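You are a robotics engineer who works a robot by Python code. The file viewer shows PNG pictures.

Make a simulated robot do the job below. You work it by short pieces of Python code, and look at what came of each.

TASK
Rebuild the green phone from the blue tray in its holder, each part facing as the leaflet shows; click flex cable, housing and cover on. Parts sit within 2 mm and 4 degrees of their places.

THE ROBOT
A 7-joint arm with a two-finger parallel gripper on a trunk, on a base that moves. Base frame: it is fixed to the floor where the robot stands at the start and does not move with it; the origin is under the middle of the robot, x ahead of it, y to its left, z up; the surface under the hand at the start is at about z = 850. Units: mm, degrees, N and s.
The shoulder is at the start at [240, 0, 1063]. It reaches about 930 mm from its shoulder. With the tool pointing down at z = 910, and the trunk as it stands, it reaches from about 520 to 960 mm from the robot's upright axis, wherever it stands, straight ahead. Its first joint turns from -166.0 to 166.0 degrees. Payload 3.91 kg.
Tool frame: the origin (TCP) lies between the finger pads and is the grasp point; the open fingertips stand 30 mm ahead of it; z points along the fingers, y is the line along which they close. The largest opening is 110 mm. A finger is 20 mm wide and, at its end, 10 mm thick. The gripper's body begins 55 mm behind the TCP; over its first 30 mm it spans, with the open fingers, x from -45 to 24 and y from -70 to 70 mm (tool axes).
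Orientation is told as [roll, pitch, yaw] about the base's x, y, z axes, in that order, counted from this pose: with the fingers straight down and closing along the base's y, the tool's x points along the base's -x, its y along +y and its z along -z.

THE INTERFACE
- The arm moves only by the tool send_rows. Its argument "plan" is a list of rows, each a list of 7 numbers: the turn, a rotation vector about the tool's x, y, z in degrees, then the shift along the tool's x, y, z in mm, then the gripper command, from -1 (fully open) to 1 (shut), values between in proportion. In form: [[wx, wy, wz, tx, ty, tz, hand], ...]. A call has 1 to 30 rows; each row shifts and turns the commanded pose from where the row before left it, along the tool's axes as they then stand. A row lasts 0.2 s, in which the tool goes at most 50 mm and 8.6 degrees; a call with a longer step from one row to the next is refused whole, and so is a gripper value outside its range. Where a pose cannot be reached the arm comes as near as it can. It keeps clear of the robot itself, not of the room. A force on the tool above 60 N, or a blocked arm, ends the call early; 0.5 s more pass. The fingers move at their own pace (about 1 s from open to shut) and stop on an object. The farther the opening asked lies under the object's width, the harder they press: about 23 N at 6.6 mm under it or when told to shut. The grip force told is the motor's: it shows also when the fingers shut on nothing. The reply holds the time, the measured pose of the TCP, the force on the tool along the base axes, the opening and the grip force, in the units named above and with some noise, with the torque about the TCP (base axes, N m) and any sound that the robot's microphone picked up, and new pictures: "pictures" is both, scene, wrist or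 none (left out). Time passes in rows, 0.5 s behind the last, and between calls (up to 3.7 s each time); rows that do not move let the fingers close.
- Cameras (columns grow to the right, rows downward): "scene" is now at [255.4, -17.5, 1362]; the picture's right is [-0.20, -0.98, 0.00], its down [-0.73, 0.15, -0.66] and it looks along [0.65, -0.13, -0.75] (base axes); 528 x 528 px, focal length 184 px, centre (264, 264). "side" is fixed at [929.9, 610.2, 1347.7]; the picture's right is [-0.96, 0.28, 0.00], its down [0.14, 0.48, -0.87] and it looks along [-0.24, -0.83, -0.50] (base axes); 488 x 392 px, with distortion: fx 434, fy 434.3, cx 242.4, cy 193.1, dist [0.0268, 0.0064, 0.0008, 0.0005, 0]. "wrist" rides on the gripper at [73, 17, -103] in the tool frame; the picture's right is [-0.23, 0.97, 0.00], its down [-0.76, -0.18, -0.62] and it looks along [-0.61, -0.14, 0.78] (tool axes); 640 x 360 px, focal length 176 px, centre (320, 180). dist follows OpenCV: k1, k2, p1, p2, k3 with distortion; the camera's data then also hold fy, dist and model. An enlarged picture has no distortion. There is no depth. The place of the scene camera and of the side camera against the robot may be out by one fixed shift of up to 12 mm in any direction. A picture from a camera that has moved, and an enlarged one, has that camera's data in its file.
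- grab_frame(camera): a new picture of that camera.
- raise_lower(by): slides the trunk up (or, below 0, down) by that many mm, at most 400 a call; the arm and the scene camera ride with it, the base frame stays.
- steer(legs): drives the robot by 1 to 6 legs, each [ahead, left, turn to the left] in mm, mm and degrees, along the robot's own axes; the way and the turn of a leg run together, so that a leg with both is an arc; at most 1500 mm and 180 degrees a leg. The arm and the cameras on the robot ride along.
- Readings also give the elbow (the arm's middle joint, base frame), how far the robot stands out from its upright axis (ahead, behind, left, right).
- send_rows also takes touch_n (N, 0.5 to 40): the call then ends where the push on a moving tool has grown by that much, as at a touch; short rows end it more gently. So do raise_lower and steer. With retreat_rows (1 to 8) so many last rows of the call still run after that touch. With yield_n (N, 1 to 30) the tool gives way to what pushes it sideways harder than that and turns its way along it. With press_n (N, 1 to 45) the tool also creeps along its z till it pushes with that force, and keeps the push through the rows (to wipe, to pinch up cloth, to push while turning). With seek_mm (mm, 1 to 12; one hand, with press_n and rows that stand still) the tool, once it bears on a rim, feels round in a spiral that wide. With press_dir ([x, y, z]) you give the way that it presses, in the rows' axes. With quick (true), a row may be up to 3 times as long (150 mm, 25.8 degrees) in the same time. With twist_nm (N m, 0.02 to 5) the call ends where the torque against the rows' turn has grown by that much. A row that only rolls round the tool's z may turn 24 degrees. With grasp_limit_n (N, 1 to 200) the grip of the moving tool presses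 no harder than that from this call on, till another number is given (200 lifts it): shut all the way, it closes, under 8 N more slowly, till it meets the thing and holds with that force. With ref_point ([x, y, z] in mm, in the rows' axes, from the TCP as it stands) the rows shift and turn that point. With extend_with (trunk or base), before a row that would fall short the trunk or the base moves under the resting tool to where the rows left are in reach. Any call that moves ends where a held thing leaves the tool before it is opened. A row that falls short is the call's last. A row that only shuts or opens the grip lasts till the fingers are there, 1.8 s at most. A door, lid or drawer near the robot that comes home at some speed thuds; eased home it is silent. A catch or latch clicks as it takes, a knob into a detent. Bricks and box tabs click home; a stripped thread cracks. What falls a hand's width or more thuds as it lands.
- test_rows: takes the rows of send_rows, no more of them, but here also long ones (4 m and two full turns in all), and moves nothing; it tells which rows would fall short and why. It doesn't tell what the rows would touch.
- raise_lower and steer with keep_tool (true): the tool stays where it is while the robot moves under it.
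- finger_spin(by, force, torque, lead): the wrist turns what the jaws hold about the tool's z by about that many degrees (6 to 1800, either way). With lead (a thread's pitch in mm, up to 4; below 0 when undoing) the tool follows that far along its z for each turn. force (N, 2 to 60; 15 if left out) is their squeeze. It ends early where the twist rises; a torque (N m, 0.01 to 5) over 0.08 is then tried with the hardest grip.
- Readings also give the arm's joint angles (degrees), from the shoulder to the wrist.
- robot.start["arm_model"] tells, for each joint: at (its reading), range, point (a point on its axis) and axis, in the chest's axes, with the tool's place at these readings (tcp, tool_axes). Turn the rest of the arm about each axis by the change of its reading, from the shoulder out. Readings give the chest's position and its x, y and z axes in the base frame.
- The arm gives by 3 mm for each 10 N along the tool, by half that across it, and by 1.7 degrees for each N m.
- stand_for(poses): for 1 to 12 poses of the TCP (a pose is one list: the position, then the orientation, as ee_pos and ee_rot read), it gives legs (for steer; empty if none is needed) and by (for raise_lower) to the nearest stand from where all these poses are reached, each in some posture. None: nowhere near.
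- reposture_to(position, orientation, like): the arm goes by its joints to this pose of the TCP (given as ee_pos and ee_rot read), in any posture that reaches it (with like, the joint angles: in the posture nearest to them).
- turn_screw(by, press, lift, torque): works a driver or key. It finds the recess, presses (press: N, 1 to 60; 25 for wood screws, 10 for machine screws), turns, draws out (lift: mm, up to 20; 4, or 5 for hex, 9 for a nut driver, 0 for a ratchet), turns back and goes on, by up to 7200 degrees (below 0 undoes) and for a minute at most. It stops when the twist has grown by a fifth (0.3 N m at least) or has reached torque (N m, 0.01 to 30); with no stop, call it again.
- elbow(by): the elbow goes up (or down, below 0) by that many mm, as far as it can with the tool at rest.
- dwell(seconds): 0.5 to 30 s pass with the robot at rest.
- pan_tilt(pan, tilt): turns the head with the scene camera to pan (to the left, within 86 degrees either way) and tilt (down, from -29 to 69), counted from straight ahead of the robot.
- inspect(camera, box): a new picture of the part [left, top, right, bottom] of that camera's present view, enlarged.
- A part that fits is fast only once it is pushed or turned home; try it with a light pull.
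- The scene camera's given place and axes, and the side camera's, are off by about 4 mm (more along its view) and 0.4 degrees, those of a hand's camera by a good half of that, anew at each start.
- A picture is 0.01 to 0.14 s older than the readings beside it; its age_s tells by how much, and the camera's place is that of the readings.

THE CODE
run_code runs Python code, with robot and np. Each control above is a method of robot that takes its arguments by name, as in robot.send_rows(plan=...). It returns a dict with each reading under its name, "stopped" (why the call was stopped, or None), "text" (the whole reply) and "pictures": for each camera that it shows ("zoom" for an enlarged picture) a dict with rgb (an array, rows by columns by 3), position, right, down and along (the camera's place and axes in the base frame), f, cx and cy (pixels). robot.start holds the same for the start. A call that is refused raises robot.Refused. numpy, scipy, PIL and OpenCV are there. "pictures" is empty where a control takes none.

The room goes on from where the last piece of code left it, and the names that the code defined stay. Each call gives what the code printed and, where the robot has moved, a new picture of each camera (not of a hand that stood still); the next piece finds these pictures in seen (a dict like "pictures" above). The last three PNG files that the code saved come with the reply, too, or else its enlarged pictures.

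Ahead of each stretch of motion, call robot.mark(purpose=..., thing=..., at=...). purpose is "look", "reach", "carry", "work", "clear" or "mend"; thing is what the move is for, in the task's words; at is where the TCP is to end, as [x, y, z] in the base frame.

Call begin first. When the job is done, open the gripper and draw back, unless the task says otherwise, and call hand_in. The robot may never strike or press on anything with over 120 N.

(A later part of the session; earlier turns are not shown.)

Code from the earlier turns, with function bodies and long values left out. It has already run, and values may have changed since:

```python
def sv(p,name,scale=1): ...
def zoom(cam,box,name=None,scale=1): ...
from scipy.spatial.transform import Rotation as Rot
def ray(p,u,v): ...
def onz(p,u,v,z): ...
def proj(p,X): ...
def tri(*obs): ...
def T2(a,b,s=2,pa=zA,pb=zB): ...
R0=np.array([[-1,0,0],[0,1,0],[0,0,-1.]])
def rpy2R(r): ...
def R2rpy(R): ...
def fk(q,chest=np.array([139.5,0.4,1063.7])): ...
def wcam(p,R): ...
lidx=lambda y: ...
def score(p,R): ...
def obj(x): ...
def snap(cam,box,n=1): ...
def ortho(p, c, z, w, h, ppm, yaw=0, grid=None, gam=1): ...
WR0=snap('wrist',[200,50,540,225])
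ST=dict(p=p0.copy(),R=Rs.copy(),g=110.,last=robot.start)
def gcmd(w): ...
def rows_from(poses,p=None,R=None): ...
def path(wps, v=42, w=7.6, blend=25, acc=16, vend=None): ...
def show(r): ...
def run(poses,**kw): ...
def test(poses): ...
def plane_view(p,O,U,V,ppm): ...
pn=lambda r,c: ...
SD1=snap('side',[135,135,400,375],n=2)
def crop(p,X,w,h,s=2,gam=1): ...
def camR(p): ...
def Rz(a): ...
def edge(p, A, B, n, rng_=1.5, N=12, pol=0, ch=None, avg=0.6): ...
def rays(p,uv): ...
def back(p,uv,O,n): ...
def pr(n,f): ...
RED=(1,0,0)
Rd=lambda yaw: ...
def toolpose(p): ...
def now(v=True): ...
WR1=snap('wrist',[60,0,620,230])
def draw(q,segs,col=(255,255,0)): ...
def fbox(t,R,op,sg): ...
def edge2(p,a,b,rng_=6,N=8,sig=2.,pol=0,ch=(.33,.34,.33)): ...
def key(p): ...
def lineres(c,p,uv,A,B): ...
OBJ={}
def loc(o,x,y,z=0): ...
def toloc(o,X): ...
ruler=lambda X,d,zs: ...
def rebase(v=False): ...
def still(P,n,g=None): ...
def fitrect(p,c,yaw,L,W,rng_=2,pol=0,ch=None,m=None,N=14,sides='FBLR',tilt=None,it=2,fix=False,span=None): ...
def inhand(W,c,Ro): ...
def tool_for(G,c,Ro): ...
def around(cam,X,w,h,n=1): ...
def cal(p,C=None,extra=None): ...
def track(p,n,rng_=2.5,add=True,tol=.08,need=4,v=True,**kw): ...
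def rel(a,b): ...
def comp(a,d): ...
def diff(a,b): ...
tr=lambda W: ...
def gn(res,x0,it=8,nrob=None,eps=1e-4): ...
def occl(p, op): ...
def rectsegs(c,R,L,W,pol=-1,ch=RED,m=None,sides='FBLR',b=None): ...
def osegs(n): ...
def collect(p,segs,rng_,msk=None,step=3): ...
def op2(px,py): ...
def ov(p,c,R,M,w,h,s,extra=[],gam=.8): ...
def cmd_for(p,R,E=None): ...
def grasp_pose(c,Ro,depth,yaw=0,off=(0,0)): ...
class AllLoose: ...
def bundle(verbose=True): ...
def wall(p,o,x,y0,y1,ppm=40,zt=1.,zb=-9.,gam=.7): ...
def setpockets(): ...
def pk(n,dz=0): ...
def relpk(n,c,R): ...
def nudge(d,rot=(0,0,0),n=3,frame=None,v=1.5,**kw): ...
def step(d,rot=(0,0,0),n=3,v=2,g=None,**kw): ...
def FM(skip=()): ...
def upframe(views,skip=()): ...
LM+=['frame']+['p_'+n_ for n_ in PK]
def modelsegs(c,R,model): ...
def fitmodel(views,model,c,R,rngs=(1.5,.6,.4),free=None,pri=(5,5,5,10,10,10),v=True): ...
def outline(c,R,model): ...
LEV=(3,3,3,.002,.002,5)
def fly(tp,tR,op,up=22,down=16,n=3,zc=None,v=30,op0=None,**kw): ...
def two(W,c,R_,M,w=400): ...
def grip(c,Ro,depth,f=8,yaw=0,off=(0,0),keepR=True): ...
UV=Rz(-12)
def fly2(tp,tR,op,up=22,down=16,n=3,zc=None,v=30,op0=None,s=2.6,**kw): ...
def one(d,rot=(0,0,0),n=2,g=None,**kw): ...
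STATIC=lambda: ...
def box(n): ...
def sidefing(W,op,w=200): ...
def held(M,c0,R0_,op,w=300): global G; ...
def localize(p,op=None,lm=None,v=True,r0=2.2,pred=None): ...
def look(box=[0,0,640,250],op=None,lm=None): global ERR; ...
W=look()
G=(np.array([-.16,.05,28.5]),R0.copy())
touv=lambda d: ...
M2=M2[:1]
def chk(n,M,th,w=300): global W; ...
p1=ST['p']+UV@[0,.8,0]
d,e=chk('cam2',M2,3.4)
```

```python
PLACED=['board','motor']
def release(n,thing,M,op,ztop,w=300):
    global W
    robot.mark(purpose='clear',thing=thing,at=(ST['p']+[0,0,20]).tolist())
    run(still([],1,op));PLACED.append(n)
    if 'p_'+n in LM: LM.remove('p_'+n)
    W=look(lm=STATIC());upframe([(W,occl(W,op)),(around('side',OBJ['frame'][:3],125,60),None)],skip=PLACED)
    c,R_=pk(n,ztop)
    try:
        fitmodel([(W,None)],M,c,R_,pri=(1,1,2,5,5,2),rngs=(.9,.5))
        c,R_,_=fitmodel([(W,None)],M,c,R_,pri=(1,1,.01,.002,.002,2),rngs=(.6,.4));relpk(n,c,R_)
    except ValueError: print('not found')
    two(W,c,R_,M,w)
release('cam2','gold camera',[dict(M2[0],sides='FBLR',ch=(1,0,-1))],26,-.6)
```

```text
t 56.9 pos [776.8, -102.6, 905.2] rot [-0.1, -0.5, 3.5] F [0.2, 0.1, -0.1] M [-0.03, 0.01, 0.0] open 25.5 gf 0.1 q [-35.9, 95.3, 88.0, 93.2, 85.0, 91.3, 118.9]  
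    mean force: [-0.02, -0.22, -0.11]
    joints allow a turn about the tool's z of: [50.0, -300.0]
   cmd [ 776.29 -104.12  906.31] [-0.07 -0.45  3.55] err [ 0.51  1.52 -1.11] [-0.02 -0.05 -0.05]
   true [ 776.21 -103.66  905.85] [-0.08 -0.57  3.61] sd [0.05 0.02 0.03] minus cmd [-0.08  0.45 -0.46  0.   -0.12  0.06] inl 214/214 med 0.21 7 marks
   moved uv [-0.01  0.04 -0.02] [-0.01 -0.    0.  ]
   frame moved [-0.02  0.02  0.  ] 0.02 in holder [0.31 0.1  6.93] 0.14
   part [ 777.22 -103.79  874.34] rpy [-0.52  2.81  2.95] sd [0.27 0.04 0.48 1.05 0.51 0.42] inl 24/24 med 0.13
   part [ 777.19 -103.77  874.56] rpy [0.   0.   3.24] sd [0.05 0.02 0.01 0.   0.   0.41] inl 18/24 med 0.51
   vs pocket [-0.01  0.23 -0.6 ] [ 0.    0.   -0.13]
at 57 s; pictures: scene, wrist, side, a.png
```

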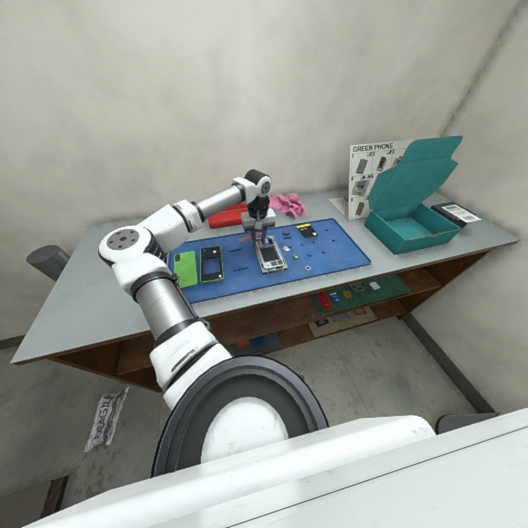

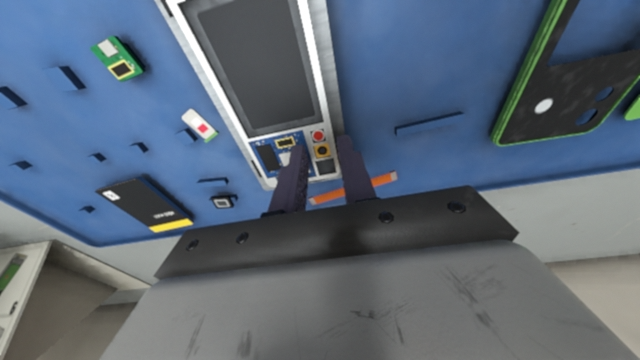

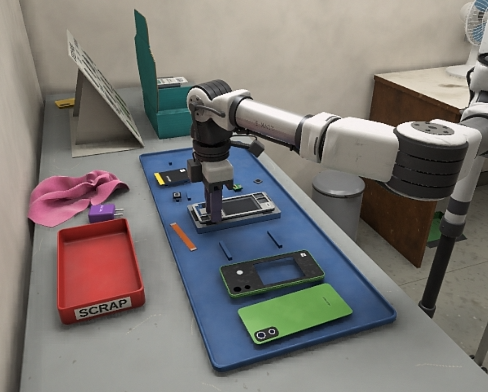

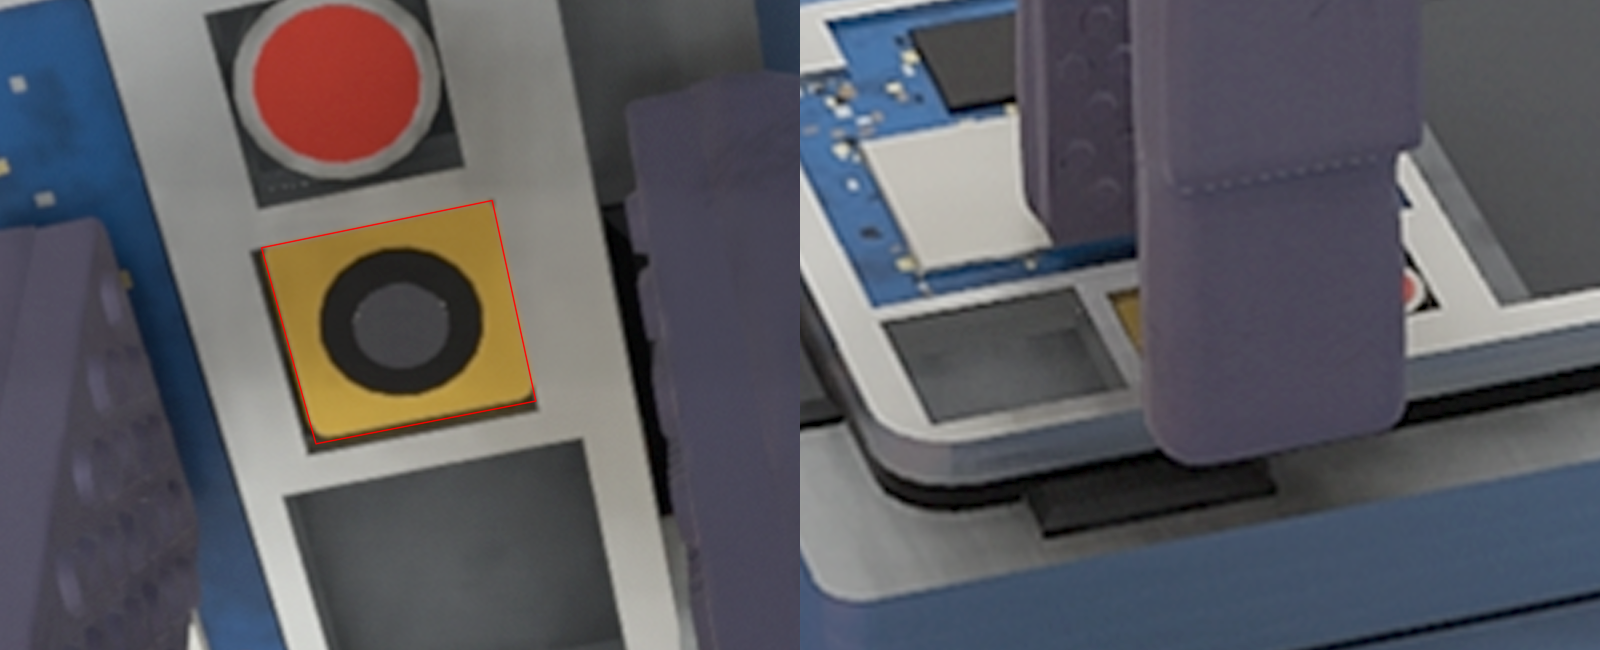

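```python
M1=box('cam1');o=OBJ['cam1']
EH=np.array([.2,-.3,-1.6,0,0,0]);ERR=EH.copy()
gp,gR=cmd_for(*grasp_pose(o[:3],Rz(o[3]),1.9),EH)
robot.mark(purpose='reach',thing='silver camera',at=gp.tolist())
r=fly(gp+[0,0,4],gR,26)
W=look();c,R_,_=fitmodel([(W,occl(W,26))],M1,o[:3],Rz(o[3]),pri=(3,3,.01,.002,.002,3),rngs=(.8,.4))
ih=inhand(W,c,R_);print(ih[0],Rot.from_matrix(R0@ih[1]).as_euler('xyz',degrees=True))
if abs(ih[0][0])<1.2 and abs(ih[0][1])<1.2 and 30.5<ih[0][2]<34:
    LM.remove('cam1')
    r=run(still(still([(ST['p']+[0,0,-round(ih[0][2]-28.1)],ST['R'],ST['g'])],2),1,0),grasp_limit_n=8)
    W=look();M1[0]['sides']='FBR';held(M1,c,R_,16)
else: two(W,c,R_,M1)
```

```text
t 60.4 pos [633.5, -253.7, 890.4] rot [0.0, -0.2, 31.1] F [0.0, -1.0, 0.5] M [0.0, 0.0, 0.01] open 25.5 gf 0.0 q [-22.5, 97.9, 90.4, 110.6, 83.0, 86.9, 60.9]  
    mean force: [0.02, -0.1, 0.08]
    joints allow a turn about the tool's z of: [110.0, -240.0]
   cmd [ 632.47 -255.29  891.2 ] [ 0.    0.   31.25] err [ 1.03  1.59 -0.8 ] [ 0.1  -0.17 -0.15]
   true [ 632.77 -254.72  890.52] [-0.1  -0.27 31.16] sd [0.15 0.07 0.28] minus cmd [ 0.3   0.57 -0.68  0.05 -0.29 -0.09] inl 36/36 med 0.07 2 marks
   part [ 632.67 -255.59  857.5 ] rpy [-0.   -0.   31.19] sd [0.02 0.02 0.01 0.   0.   0.26] inl 24/24 med 0.12
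[ 0.69 -0.63 33.02] [0.1  0.27 0.03]
t 62.1 pos [632.1, -254.1, 885.4] rot [-0.1, -0.2, 31.1] F [0.6, 0.6, -0.4] M [-0.01, 0.04, 0.03] open 15.9 gf 6.4 q [-22.5, 96.5, 90.3, 110.6, 84.3, 87.5, 60.8]  
    mean force: [0.05, 0.15, -0.08]
    joints allow a turn about the tool's z of: [110.0, -240.0]
   cmd [ 632.47 -255.29  886.2 ] [ 0.    0.   31.25] err [-0.37  1.19 -0.8 ] [ 0.02 -0.22 -0.15]
   true [ 632.75 -253.42  886.29] [-0.15 -0.19 31.25] sd [0.62 0.7  0.63] minus cmd [ 0.28  1.87  0.1  -0.03 -0.24  0.  ] inl 10/10 med 0.04 1 marks
   moved uv [-0.29  1.27 -4.22] [-0.09  0.03  0.09]
   part [ 632.55 -255.37  857.46] rpy [ 0.02 -0.43 28.61] sd [2.65 1.5  2.96 2.99 2.97 0.84] inl 2/3 med 0.34
   part [ 632.55 -255.36  857.5 ] rpy [-0.   -0.   28.56] sd [2.63 1.44 0.01 0.   0.   0.71] inl 2/3 med 0.34
G [ 1.28 -1.48 28.8 ] [ 0.14  0.2  -2.68]
at 62 s; pictures: scene, wrist, side, a.png
```

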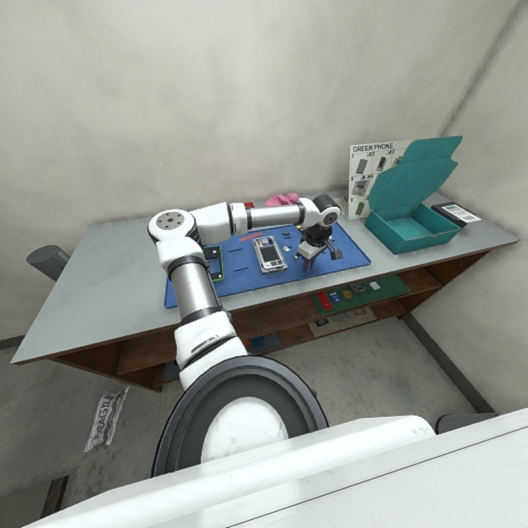

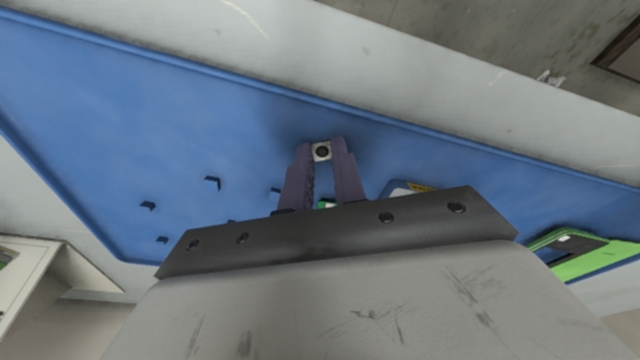

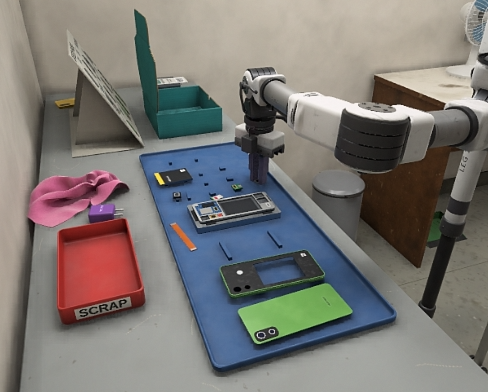

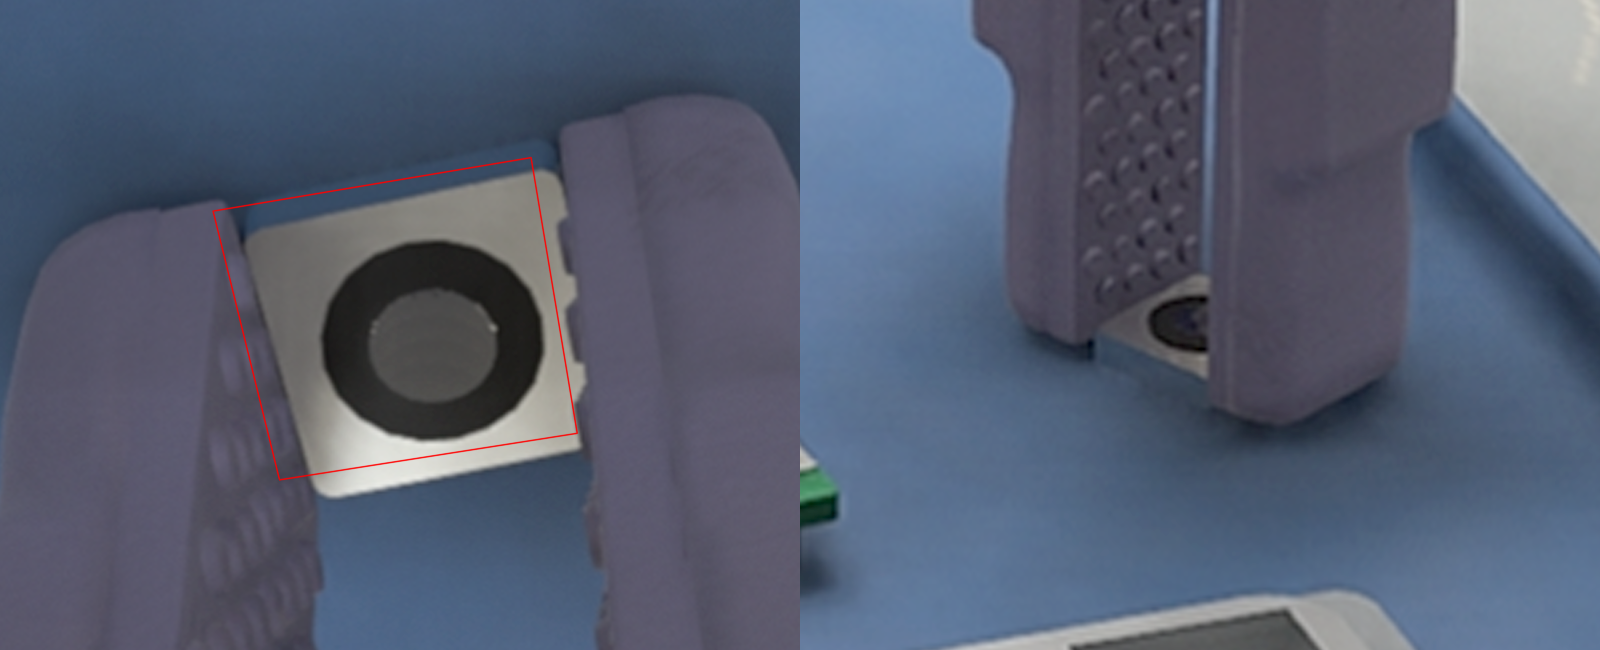

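```python
def held2(M,g0,Rg=None,w=300,zs=.4):
    global G
    Rg=R0 if Rg is None else Rg
    c,R_,_=fitmodel([(W,None)],M,W['t']+W['R']@g0,W['R']@Rg,pri=(3,3,3,.002,.002,3),rngs=(1.2,.6,.4));print('   free z',inhand(W,c,R_)[0])
    c,R_,_=fitmodel([(W,None)],M,W['t']+W['R']@g0,W['R']@Rg,pri=(3,3,zs,.002,.002,3),rngs=(1.2,.6,.4))
    G=inhand(W,c,R_);print('G',G[0],Rot.from_matrix(R0@G[1]).as_euler('xyz',degrees=True));two(W,c,R_,M,w)
held2(M1,np.array([.6,0,28.1]),zs=.2)
G=(G[0],R0.copy())
EH=np.array([.6,.4,-.5,0,0,0]);ERR=EH.copy()
tp,tR=cmd_for(*tool_for(G,*pk('cam1',3.4+1.6)),EH)
robot.mark(purpose='carry',thing='silver camera',at=(tp-[0,0,3]).tolist())
r=fly(tp,tR,None)
d,e=chk('cam1',M1,3.4)
```

```text
part [ 632.47 -253.55  858.21] rpy [-0.15 -0.19 31.11] sd [0.21 0.06 0.37 0.   0.   0.32] inl 17/17 med 0.09
   free z [ 0.4   0.11 28.08]
   part [ 632.48 -253.55  858.2 ] rpy [-0.15 -0.19 31.11] sd [0.1  0.04 0.18 0.   0.   0.32] inl 17/17 med 0.09
G [ 0.39  0.1  28.1 ] [-0.    0.   -0.14]
t 65.6 pos [793.6, -102.7, 908.5] rot [0.3, 0.0, 3.3] F [0.0, 0.1, -0.5] M [0.01, -0.02, -0.05] open 15.6 gf 6.6 q [-33.8, 95.4, 88.1, 88.3, 84.8, 92.3, 121.9]  
    mean force: [0.04, 0.18, -0.1]
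    joints allow a turn about the tool's z of: [50.0, -300.0]
   cmd [ 794.02 -103.47  908.75] [0.   0.   3.38] err [-0.42  0.77 -0.25] [ 0.3   0.02 -0.08]
   true [ 793.87 -103.22  909.  ] [0.28 0.03 3.32] sd [0.03 0.01 0.03] minus cmd [-0.15  0.25  0.25  0.28  0.04 -0.06] inl 310/312 med 0.17 10 marks
   slip in hand [ 0.   -0.07 -0.  ]
   vs pocket [-0.77  0.05  2.35] [ 0.28  0.03 -0.06]
   underside uv [-0.76 -0.15  2.35]
at 66 s; pictures: scene, wrist, side, a.png
```

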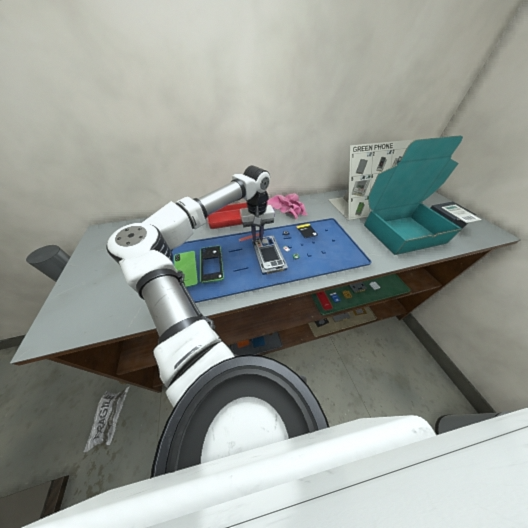

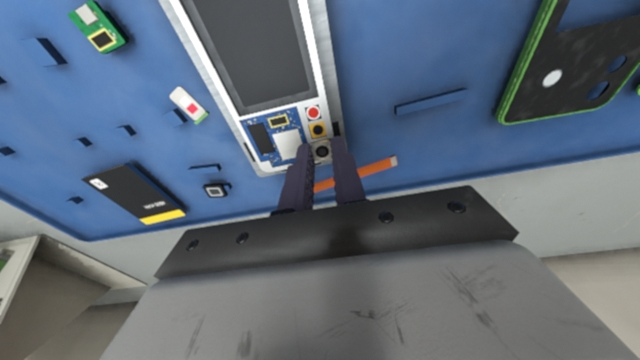

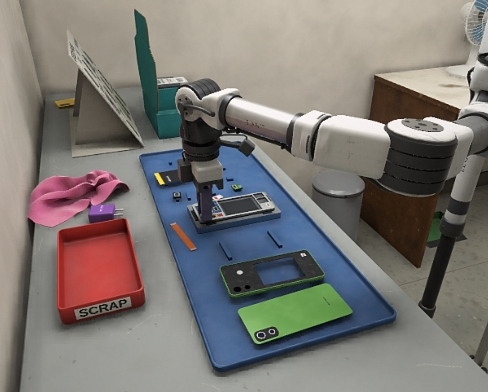

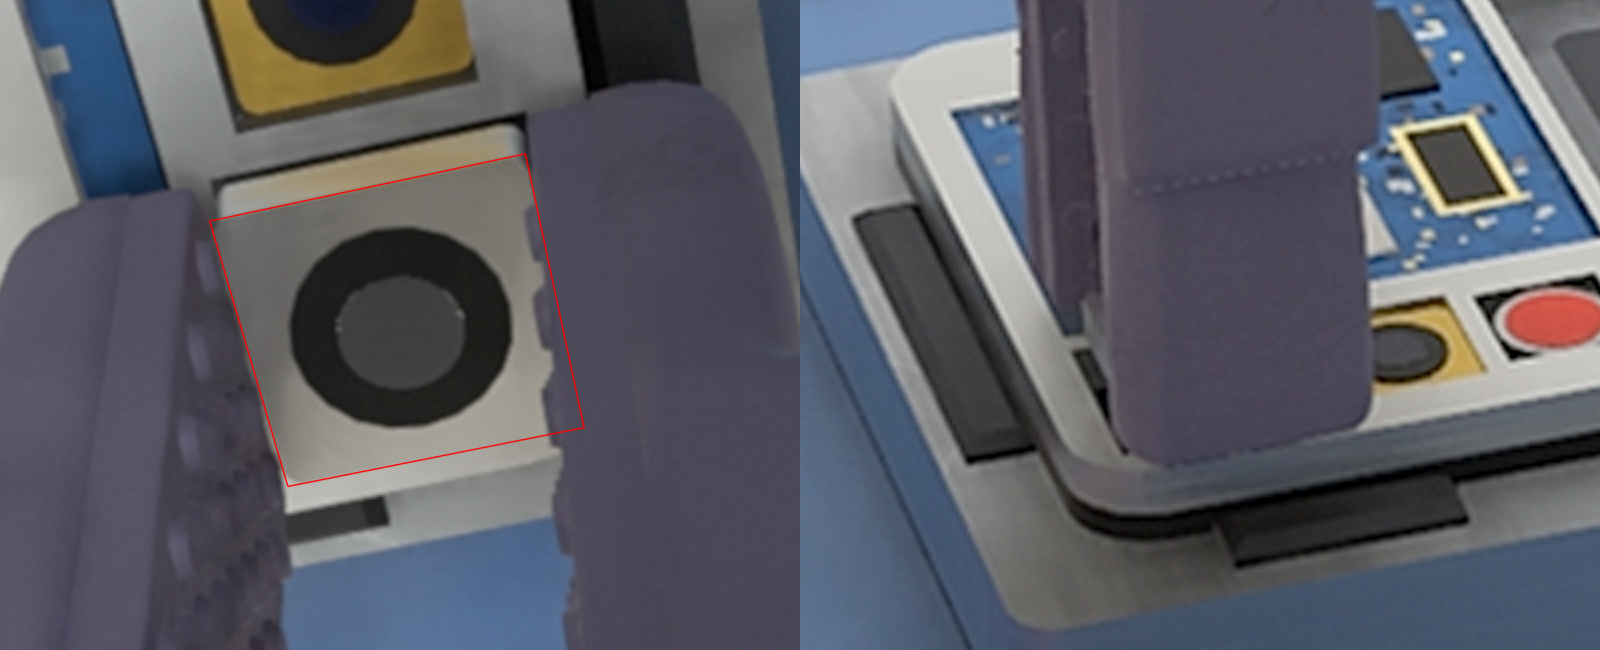

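```python
def lower(duv,dz1,dz2,n=3):
    p1=ST['p']+UV@[duv[0],duv[1],dz1]
    return run(still([(p1,ST['R'],ST['g']),(p1+[0,0,dz2/2],ST['R'],ST['g']),(p1+[0,0,dz2],ST['R'],ST['g'])],n))
lower((.9,0),-1,-2.2)
d,e=chk('cam1',M1,3.4)
```

```text
t 66.9 pos [795.0, -101.5, 905.7] rot [0.3, 0.0, 3.3] F [-0.6, 0.0, 0.8] M [-0.02, -0.02, -0.01] open 15.6 gf 6.8 q [-33.6, 95.1, 88.4, 88.1, 85.0, 92.1, 122.1]  
    mean force: [-0.07, -0.02, 0.47]
    joints allow a turn about the tool's z of: [50.0, -300.0]
   cmd [ 794.9  -103.65  905.55] [0.   0.   3.38] err [0.1  2.15 0.15] [ 0.3   0.02 -0.08]
   true [ 795.11 -103.5   905.42] [0.28 0.03 3.31] sd [0.03 0.01 0.03] minus cmd [ 0.21  0.16 -0.13  0.28  0.04 -0.06] inl 310/311 med 0.18 10 marks
   moved uv [ 1.27 -0.02 -3.58] [-0.01 -0.   -0.01]
   slip in hand [ 0.09 -0.04 -0.  ]
   vs pocket [ 0.44 -0.31 -1.23] [ 0.28  0.03 -0.06]
   underside uv [ 0.51 -0.18 -1.23]
at 67 s; pictures: scene, wrist, side, a.png
```

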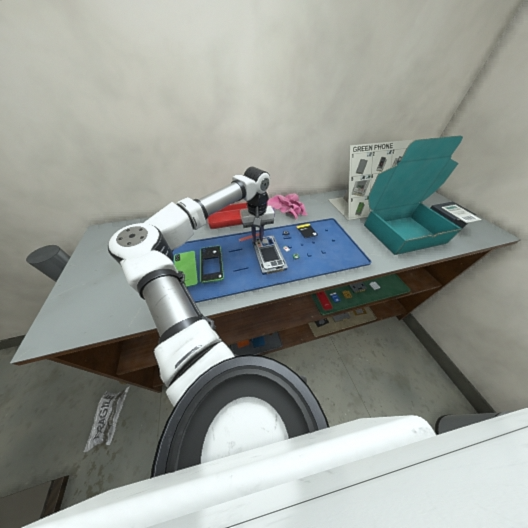

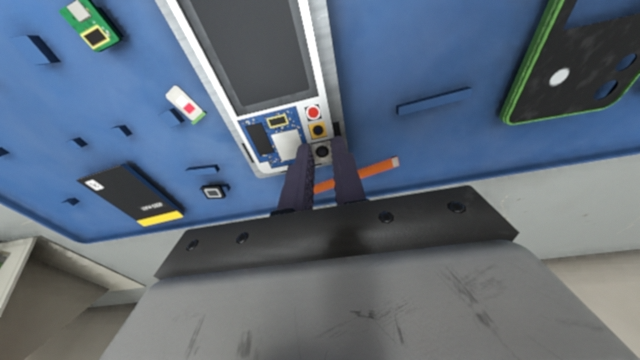

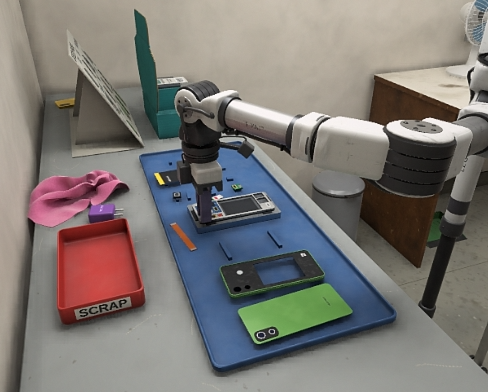

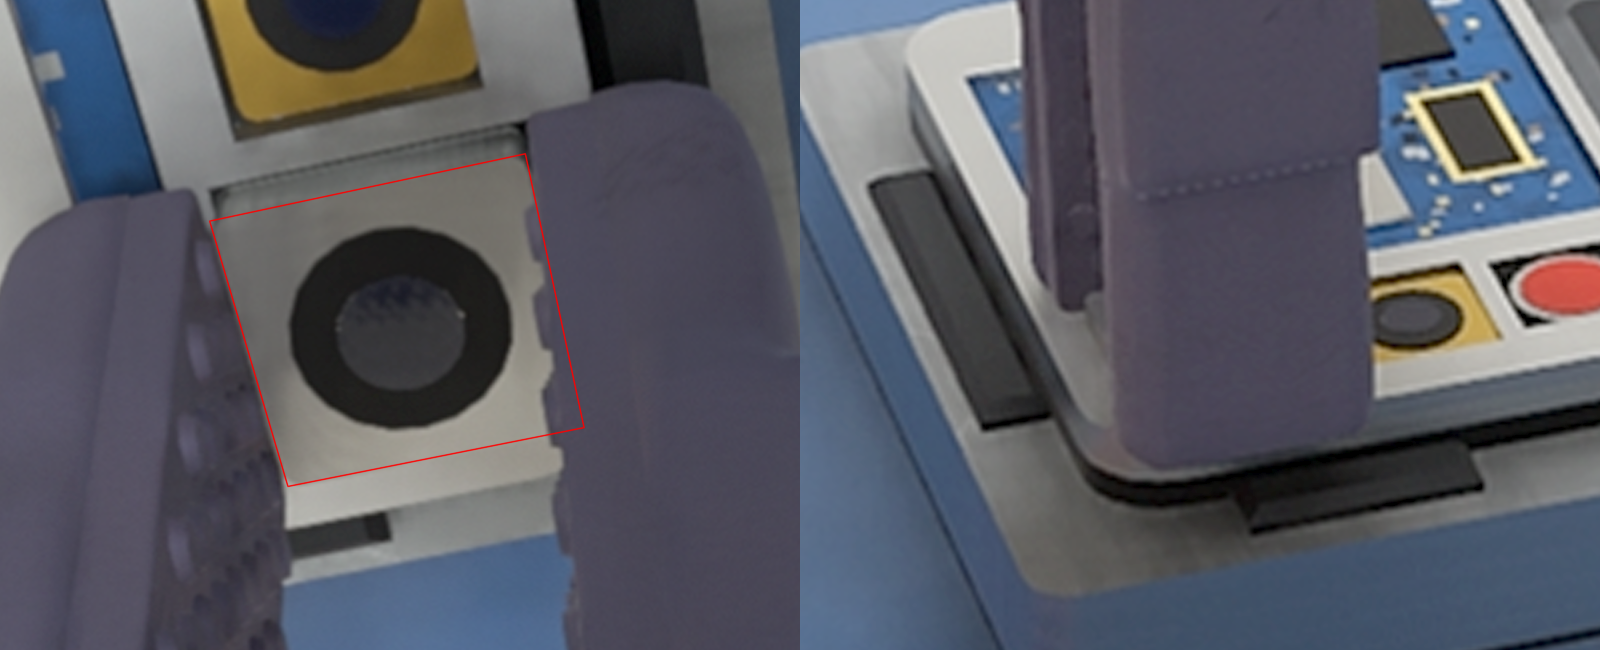

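```python
release('cam1','silver camera',[dict(M1[0],sides='FR'),dict(x=0,y=0,z=.4,L=11.6,circ=True,pol=1,ch=RED)],28,-.6)
o=OBJ['spkring']
Ms=[dict(x=0,y=0,z=0,L=o[4],W=o[5]),dict(x=0,y=0,z=0,L=7.8,W=10.3,pol=1),dict(x=0,y=0,z=-.1,L=17.8,W=20.8,pol=0,ch=None,b=0,sides='FR')]
cs_,Rs_,Ms=fitmodel([(cal(p),None) for p in(W,WR1,SD1,WR0)],Ms,o[:3],Rz(o[3]),pri=LEV,rngs=(.6,.4),free=[(i,k) for i in(1,2) for k in 'LW']+[(1,'z'),(2,'z')])
sv(np.hstack([ov(W,cs_,Rs_,Ms,200,160,4),ov(cal(SD1),cs_,Rs_,Ms,100,80,8,[np.array([cs_+Rs_@[-3,10.4,-z],cs_+Rs_@[0,10.4,-z]]) for z in range(6)])]),'b.png')
```

```text
t 67.7 pos [794.5, -102.0, 905.2] rot [0.3, 0.0, 3.5] F [0.2, 1.2, 1.8] M [0.0, -0.02, -0.01] open 27.3 gf 0.0 q [-33.7, 95.1, 88.4, 88.1, 85.1, 92.0, 122.0]  
    mean force: [-0.18, 1.09, 1.36]
    joints allow a turn about the tool's z of: [50.0, -300.0]
   cmd [ 794.9  -103.65  905.55] [0.   0.   3.38] err [-0.4   1.65 -0.35] [0.3  0.02 0.12]
   true [ 795.18 -102.72  905.22] [ 0.26 -0.01  3.37] sd [0.04 0.02 0.03] minus cmd [ 0.27  0.93 -0.33  0.26  0.   -0.01] inl 234/234 med 0.18 7 marks
   moved uv [-0.1   0.77 -0.2 ] [-0.   -0.04  0.06]
   frame moved [ 0.09 -0.43  0.  ] -0.22 in holder [ 0.38 -0.34  6.93] -0.09
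   part [ 794.27 -103.9   875.27] rpy [-0.4  -2.28  1.58] sd [0.15 0.03 0.28 0.43 0.41 0.77] inl 98/106 med 0.14
   part [ 794.59 -103.94  874.56] rpy [-0.   -0.    3.22] sd [0.02 0.01 0.01 0.   0.   0.48] inl 73/106 med 1.05
   vs pocket [ 0.15 -0.27 -0.6 ] [-0.   -0.    0.06]
   part [ 831.41 -230.05  865.2 ] rpy [-0.    0.   -6.27] sd [0.03 0.04 0.04 0.   0.   0.23] inl 230/230 med 0.12
      {'x': 0.0, 'y': 0.0, 'z': 0.0, 'L': 12.01, 'W': 14.92}
      {'x': 0.0, 'y': 0.0, 'z': 0.01, 'L': 8.15, 'W': 11.19}
      {'x': 0.0, 'y': 0.0, 'z': -0.09, 'L': 17.81, 'W': 20.81}
at 68 s; pictures: scene, wrist, side, a.png, b.png
```

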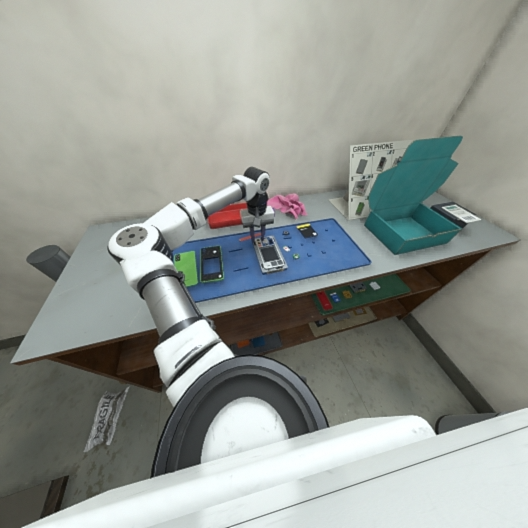

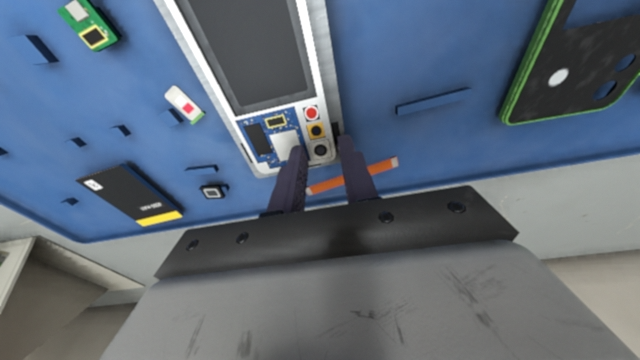

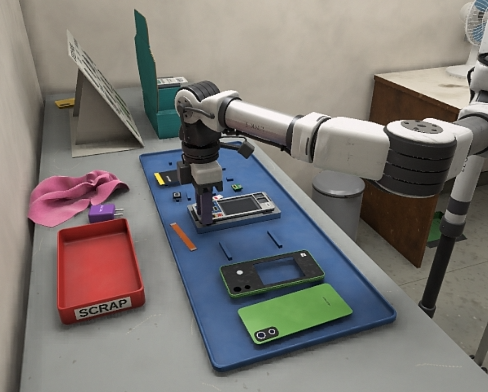

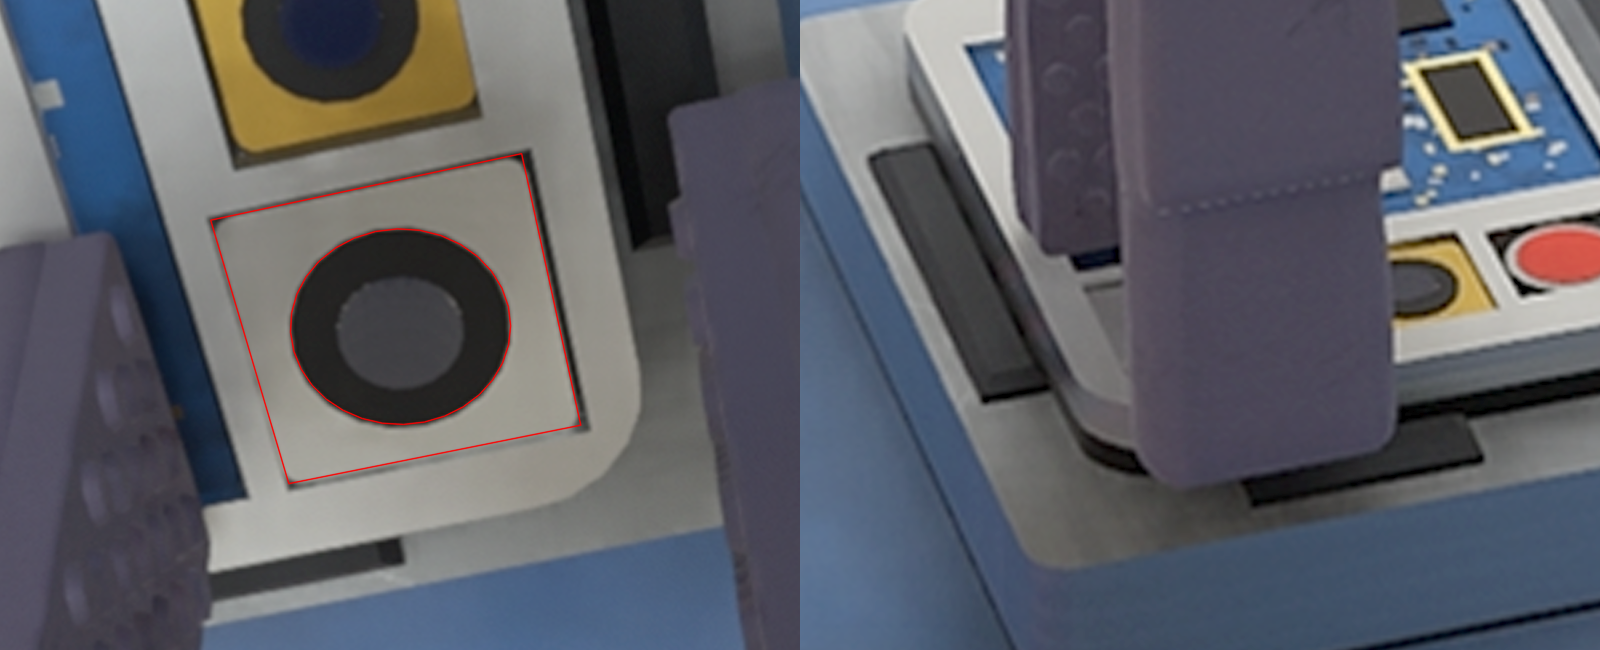

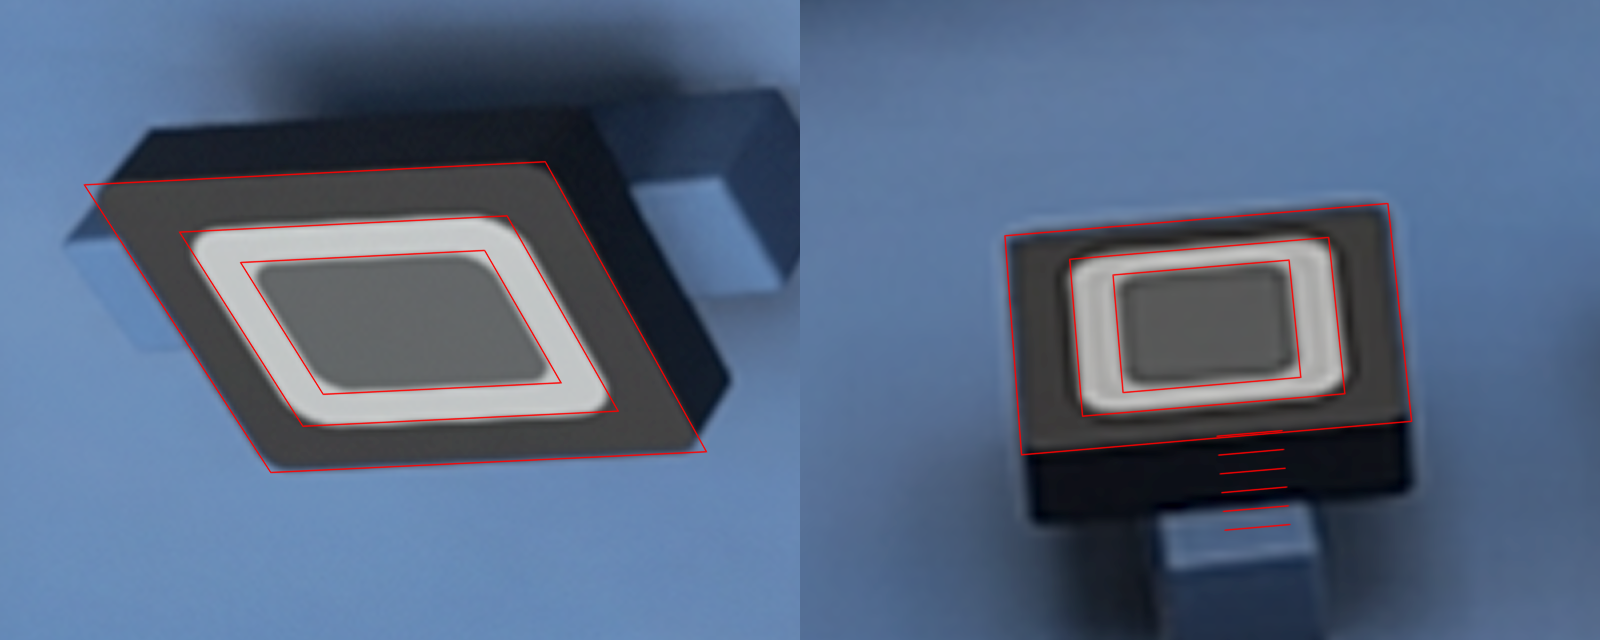

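```python
EH=np.array([.3,0,-.6,0,0,0]);ERR=EH.copy()
gp,gR=cmd_for(*grasp_pose(cs_,Rs_,2.1,90),EH)
robot.mark(purpose='reach',thing='speaker',at=gp.tolist())
r=fly(gp+[0,0,4.5],gR,28,v=30)
W=look();c,R_,_=fitmodel([(W,occl(W,28))],Ms[:2],cs_,Rs_,pri=(3,3,.01,.002,.002,3),rngs=(.8,.4))
ih=inhand(W,c,R_);print(ih[0],Rot.from_matrix(R0@ih[1]).as_euler('xyz',degrees=True),(c-W['t']-W['R']@[0,0,30])@UV)
two(W,c,R_,Ms)
F=OBJ['frame'];D=around('side',loc(F,50,0),80,60)
sv(np.hstack([ortho(p,loc(F,52,0),F[2],80,62,10,F[3],None,.8) for p in (D,around('scene',loc(F,50,0),80,60))]),'b.png')
```

```text
t 71.8 pos [831.2, -229.3, 896.8] rot [0.0, 0.1, 83.6] F [-0.3, 0.3, 0.1] M [-0.01, -0.01, 0.03] open 27.8 gf 0.0 q [-13.1, 96.4, 93.0, 68.5, 82.9, 89.5, 41.2]  
    mean force: [0.13, -0.13, 0.08]
    joints allow a turn about the tool's z of: [130.0, -210.0]
   cmd [ 831.11 -230.05  898.2 ] [ 0.    0.   83.73] err [ 0.09  0.75 -1.4 ] [-0.1   0.01 -0.13]
   true [ 831.39 -229.94  897.86] [-0.2  -0.02 83.59] sd [0.03 0.03 0.05] minus cmd [ 0.28  0.11 -0.34 -0.   -0.2  -0.14] inl 170/178 med 0.40 8 marks
   part [ 831.56 -230.1   865.21] rpy [ 0.   -0.   -6.25] sd [0.02 0.02 0.01 0.   0.   0.25] inl 50/50 med 0.49
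[ 0.15 -0.07 32.66] [ -0.02   0.2  -89.84] [ 0.1  -0.14 -2.66]
at 72 s; pictures: scene, wrist, side, a.png, b.png
```

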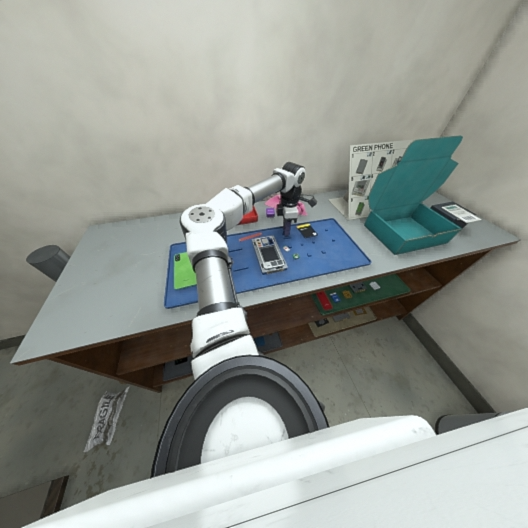

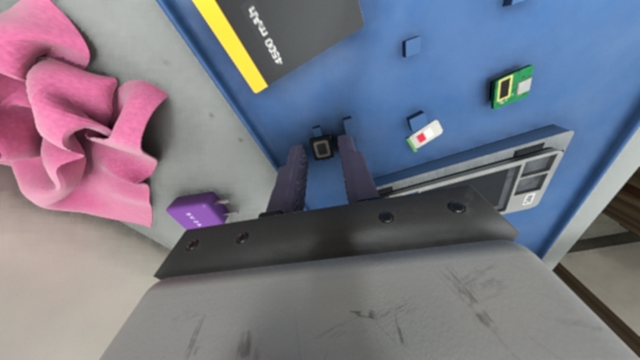

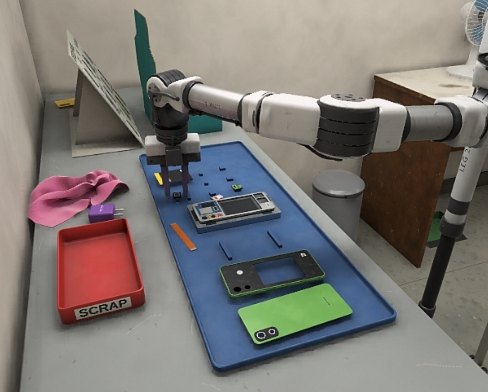

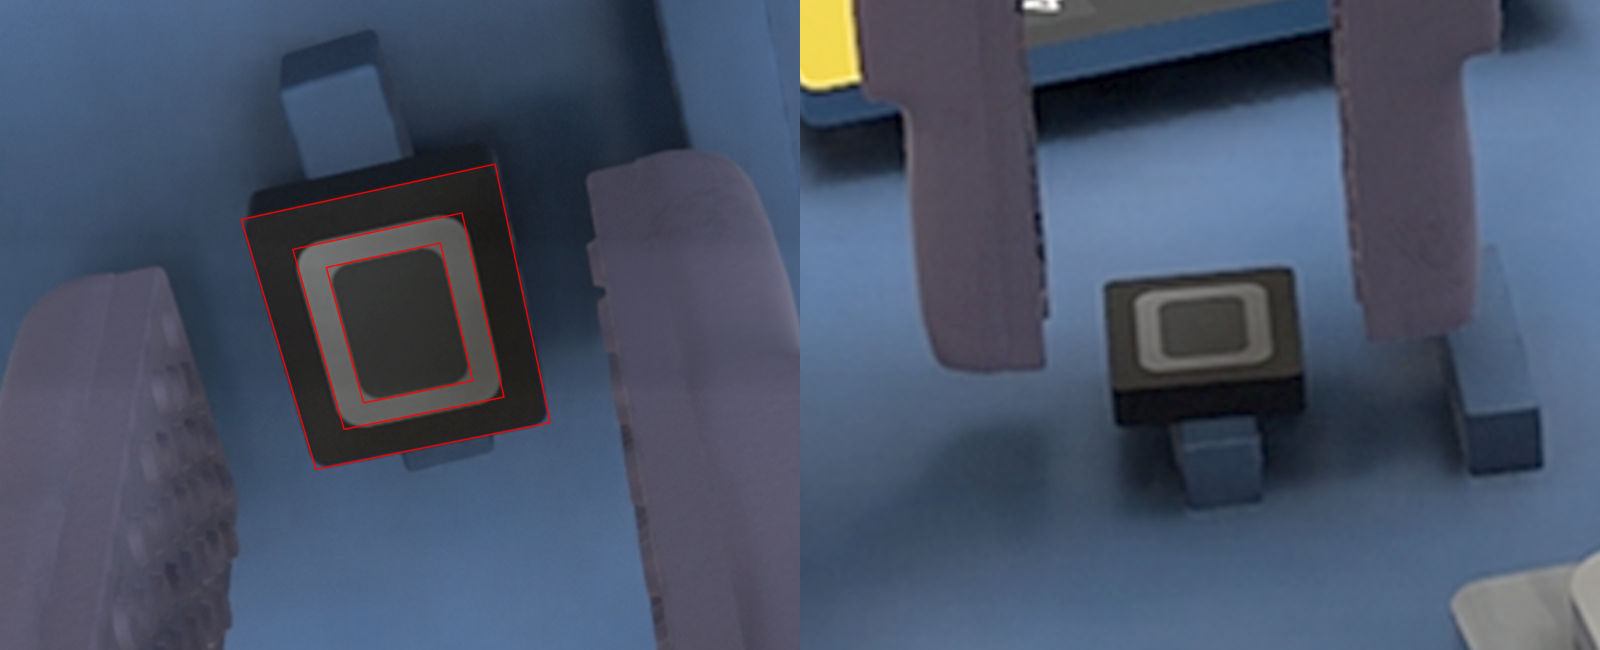

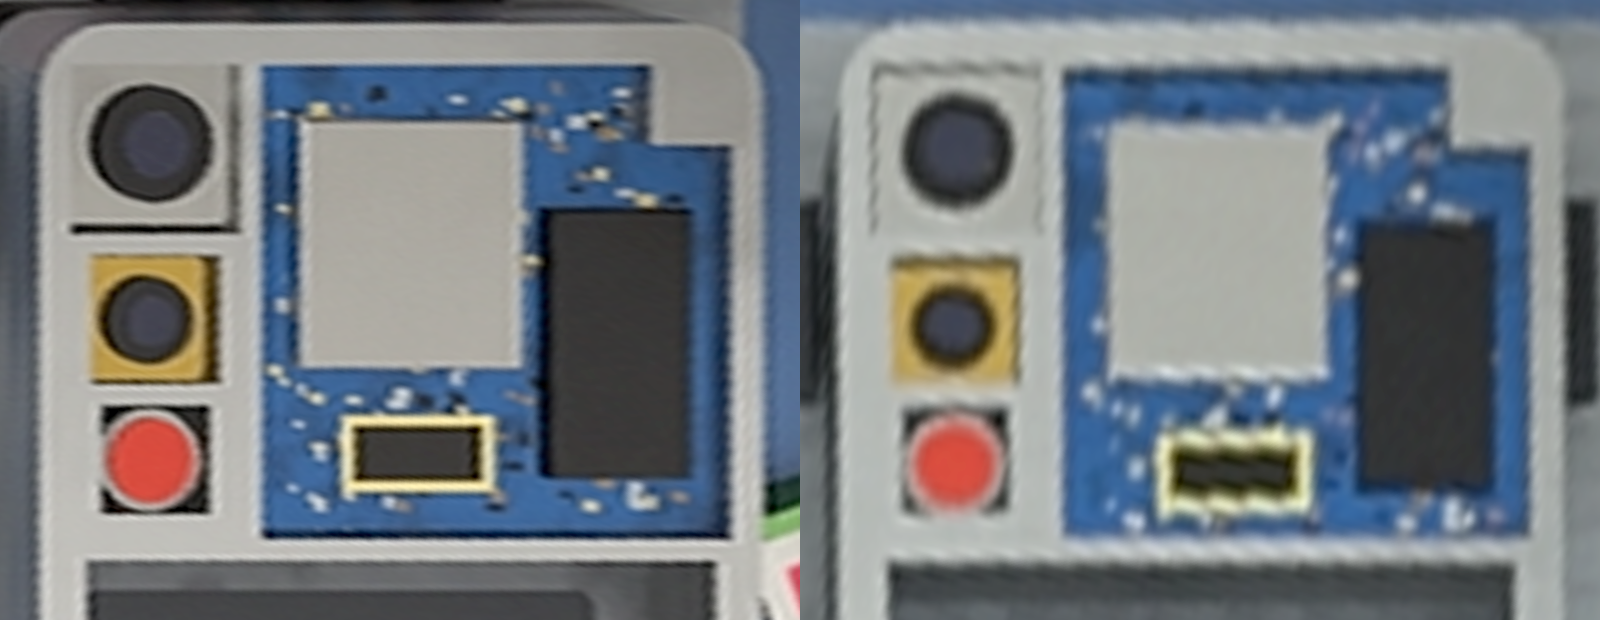

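```python
WS=W;LM.remove('spkring')
r=run(still(still([(ST['p']+[0,0,-4.6],ST['R'],ST['g'])],2),1,0),grasp_limit_n=8)
W=look();ih=inhand(W,c,R_);print(ih[0])
held2(Ms[:2],ih[0]*[1,0,1],ih[1],zs=.1)
```

```text
t 73.8 pos [830.6, -229.0, 891.3] rot [0.0, 0.1, 83.6] F [-0.3, 1.0, 0.7] M [0.01, 0.01, 0.02] open 17.3 gf 7.0 q [-13.1, 96.0, 93.3, 68.5, 83.2, 89.1, 41.1]  
    mean force: [0.07, -0.07, 0.08]
    joints allow a turn about the tool's z of: [130.0, -210.0]
   cmd [ 831.11 -230.05  893.6 ] [ 0.    0.   83.73] err [-0.51  1.05 -2.3 ] [-0.1   0.01 -0.13]
   true [ 831.58 -229.76  892.8 ] [-0.19 -0.11 83.6 ] sd [0.03 0.02 0.05] minus cmd [ 0.47  0.29 -0.81  0.09 -0.2  -0.13] inl 145/145 med 0.21 6 marks
   moved uv [ 0.15  0.21 -5.06] [0.09 0.02 0.01]
[ 0.38  0.07 27.59]
   part [ 831.49 -230.45  865.9 ] rpy [ 0.   -0.   -6.27] sd [0.05 0.14 0.25 0.   0.   0.23] inl 50/50 med 0.38
   free z [ 0.74  0.11 26.89]
   part [ 831.6  -230.11  865.27] rpy [ 0.   -0.   -6.26] sd [0.02 0.05 0.09 0.   0.   0.24] inl 50/50 med 0.43
G [ 0.39  0.04 27.53] [ -0.11   0.19 -89.86]
at 74 s; pictures: scene, wrist, side, a.png
```

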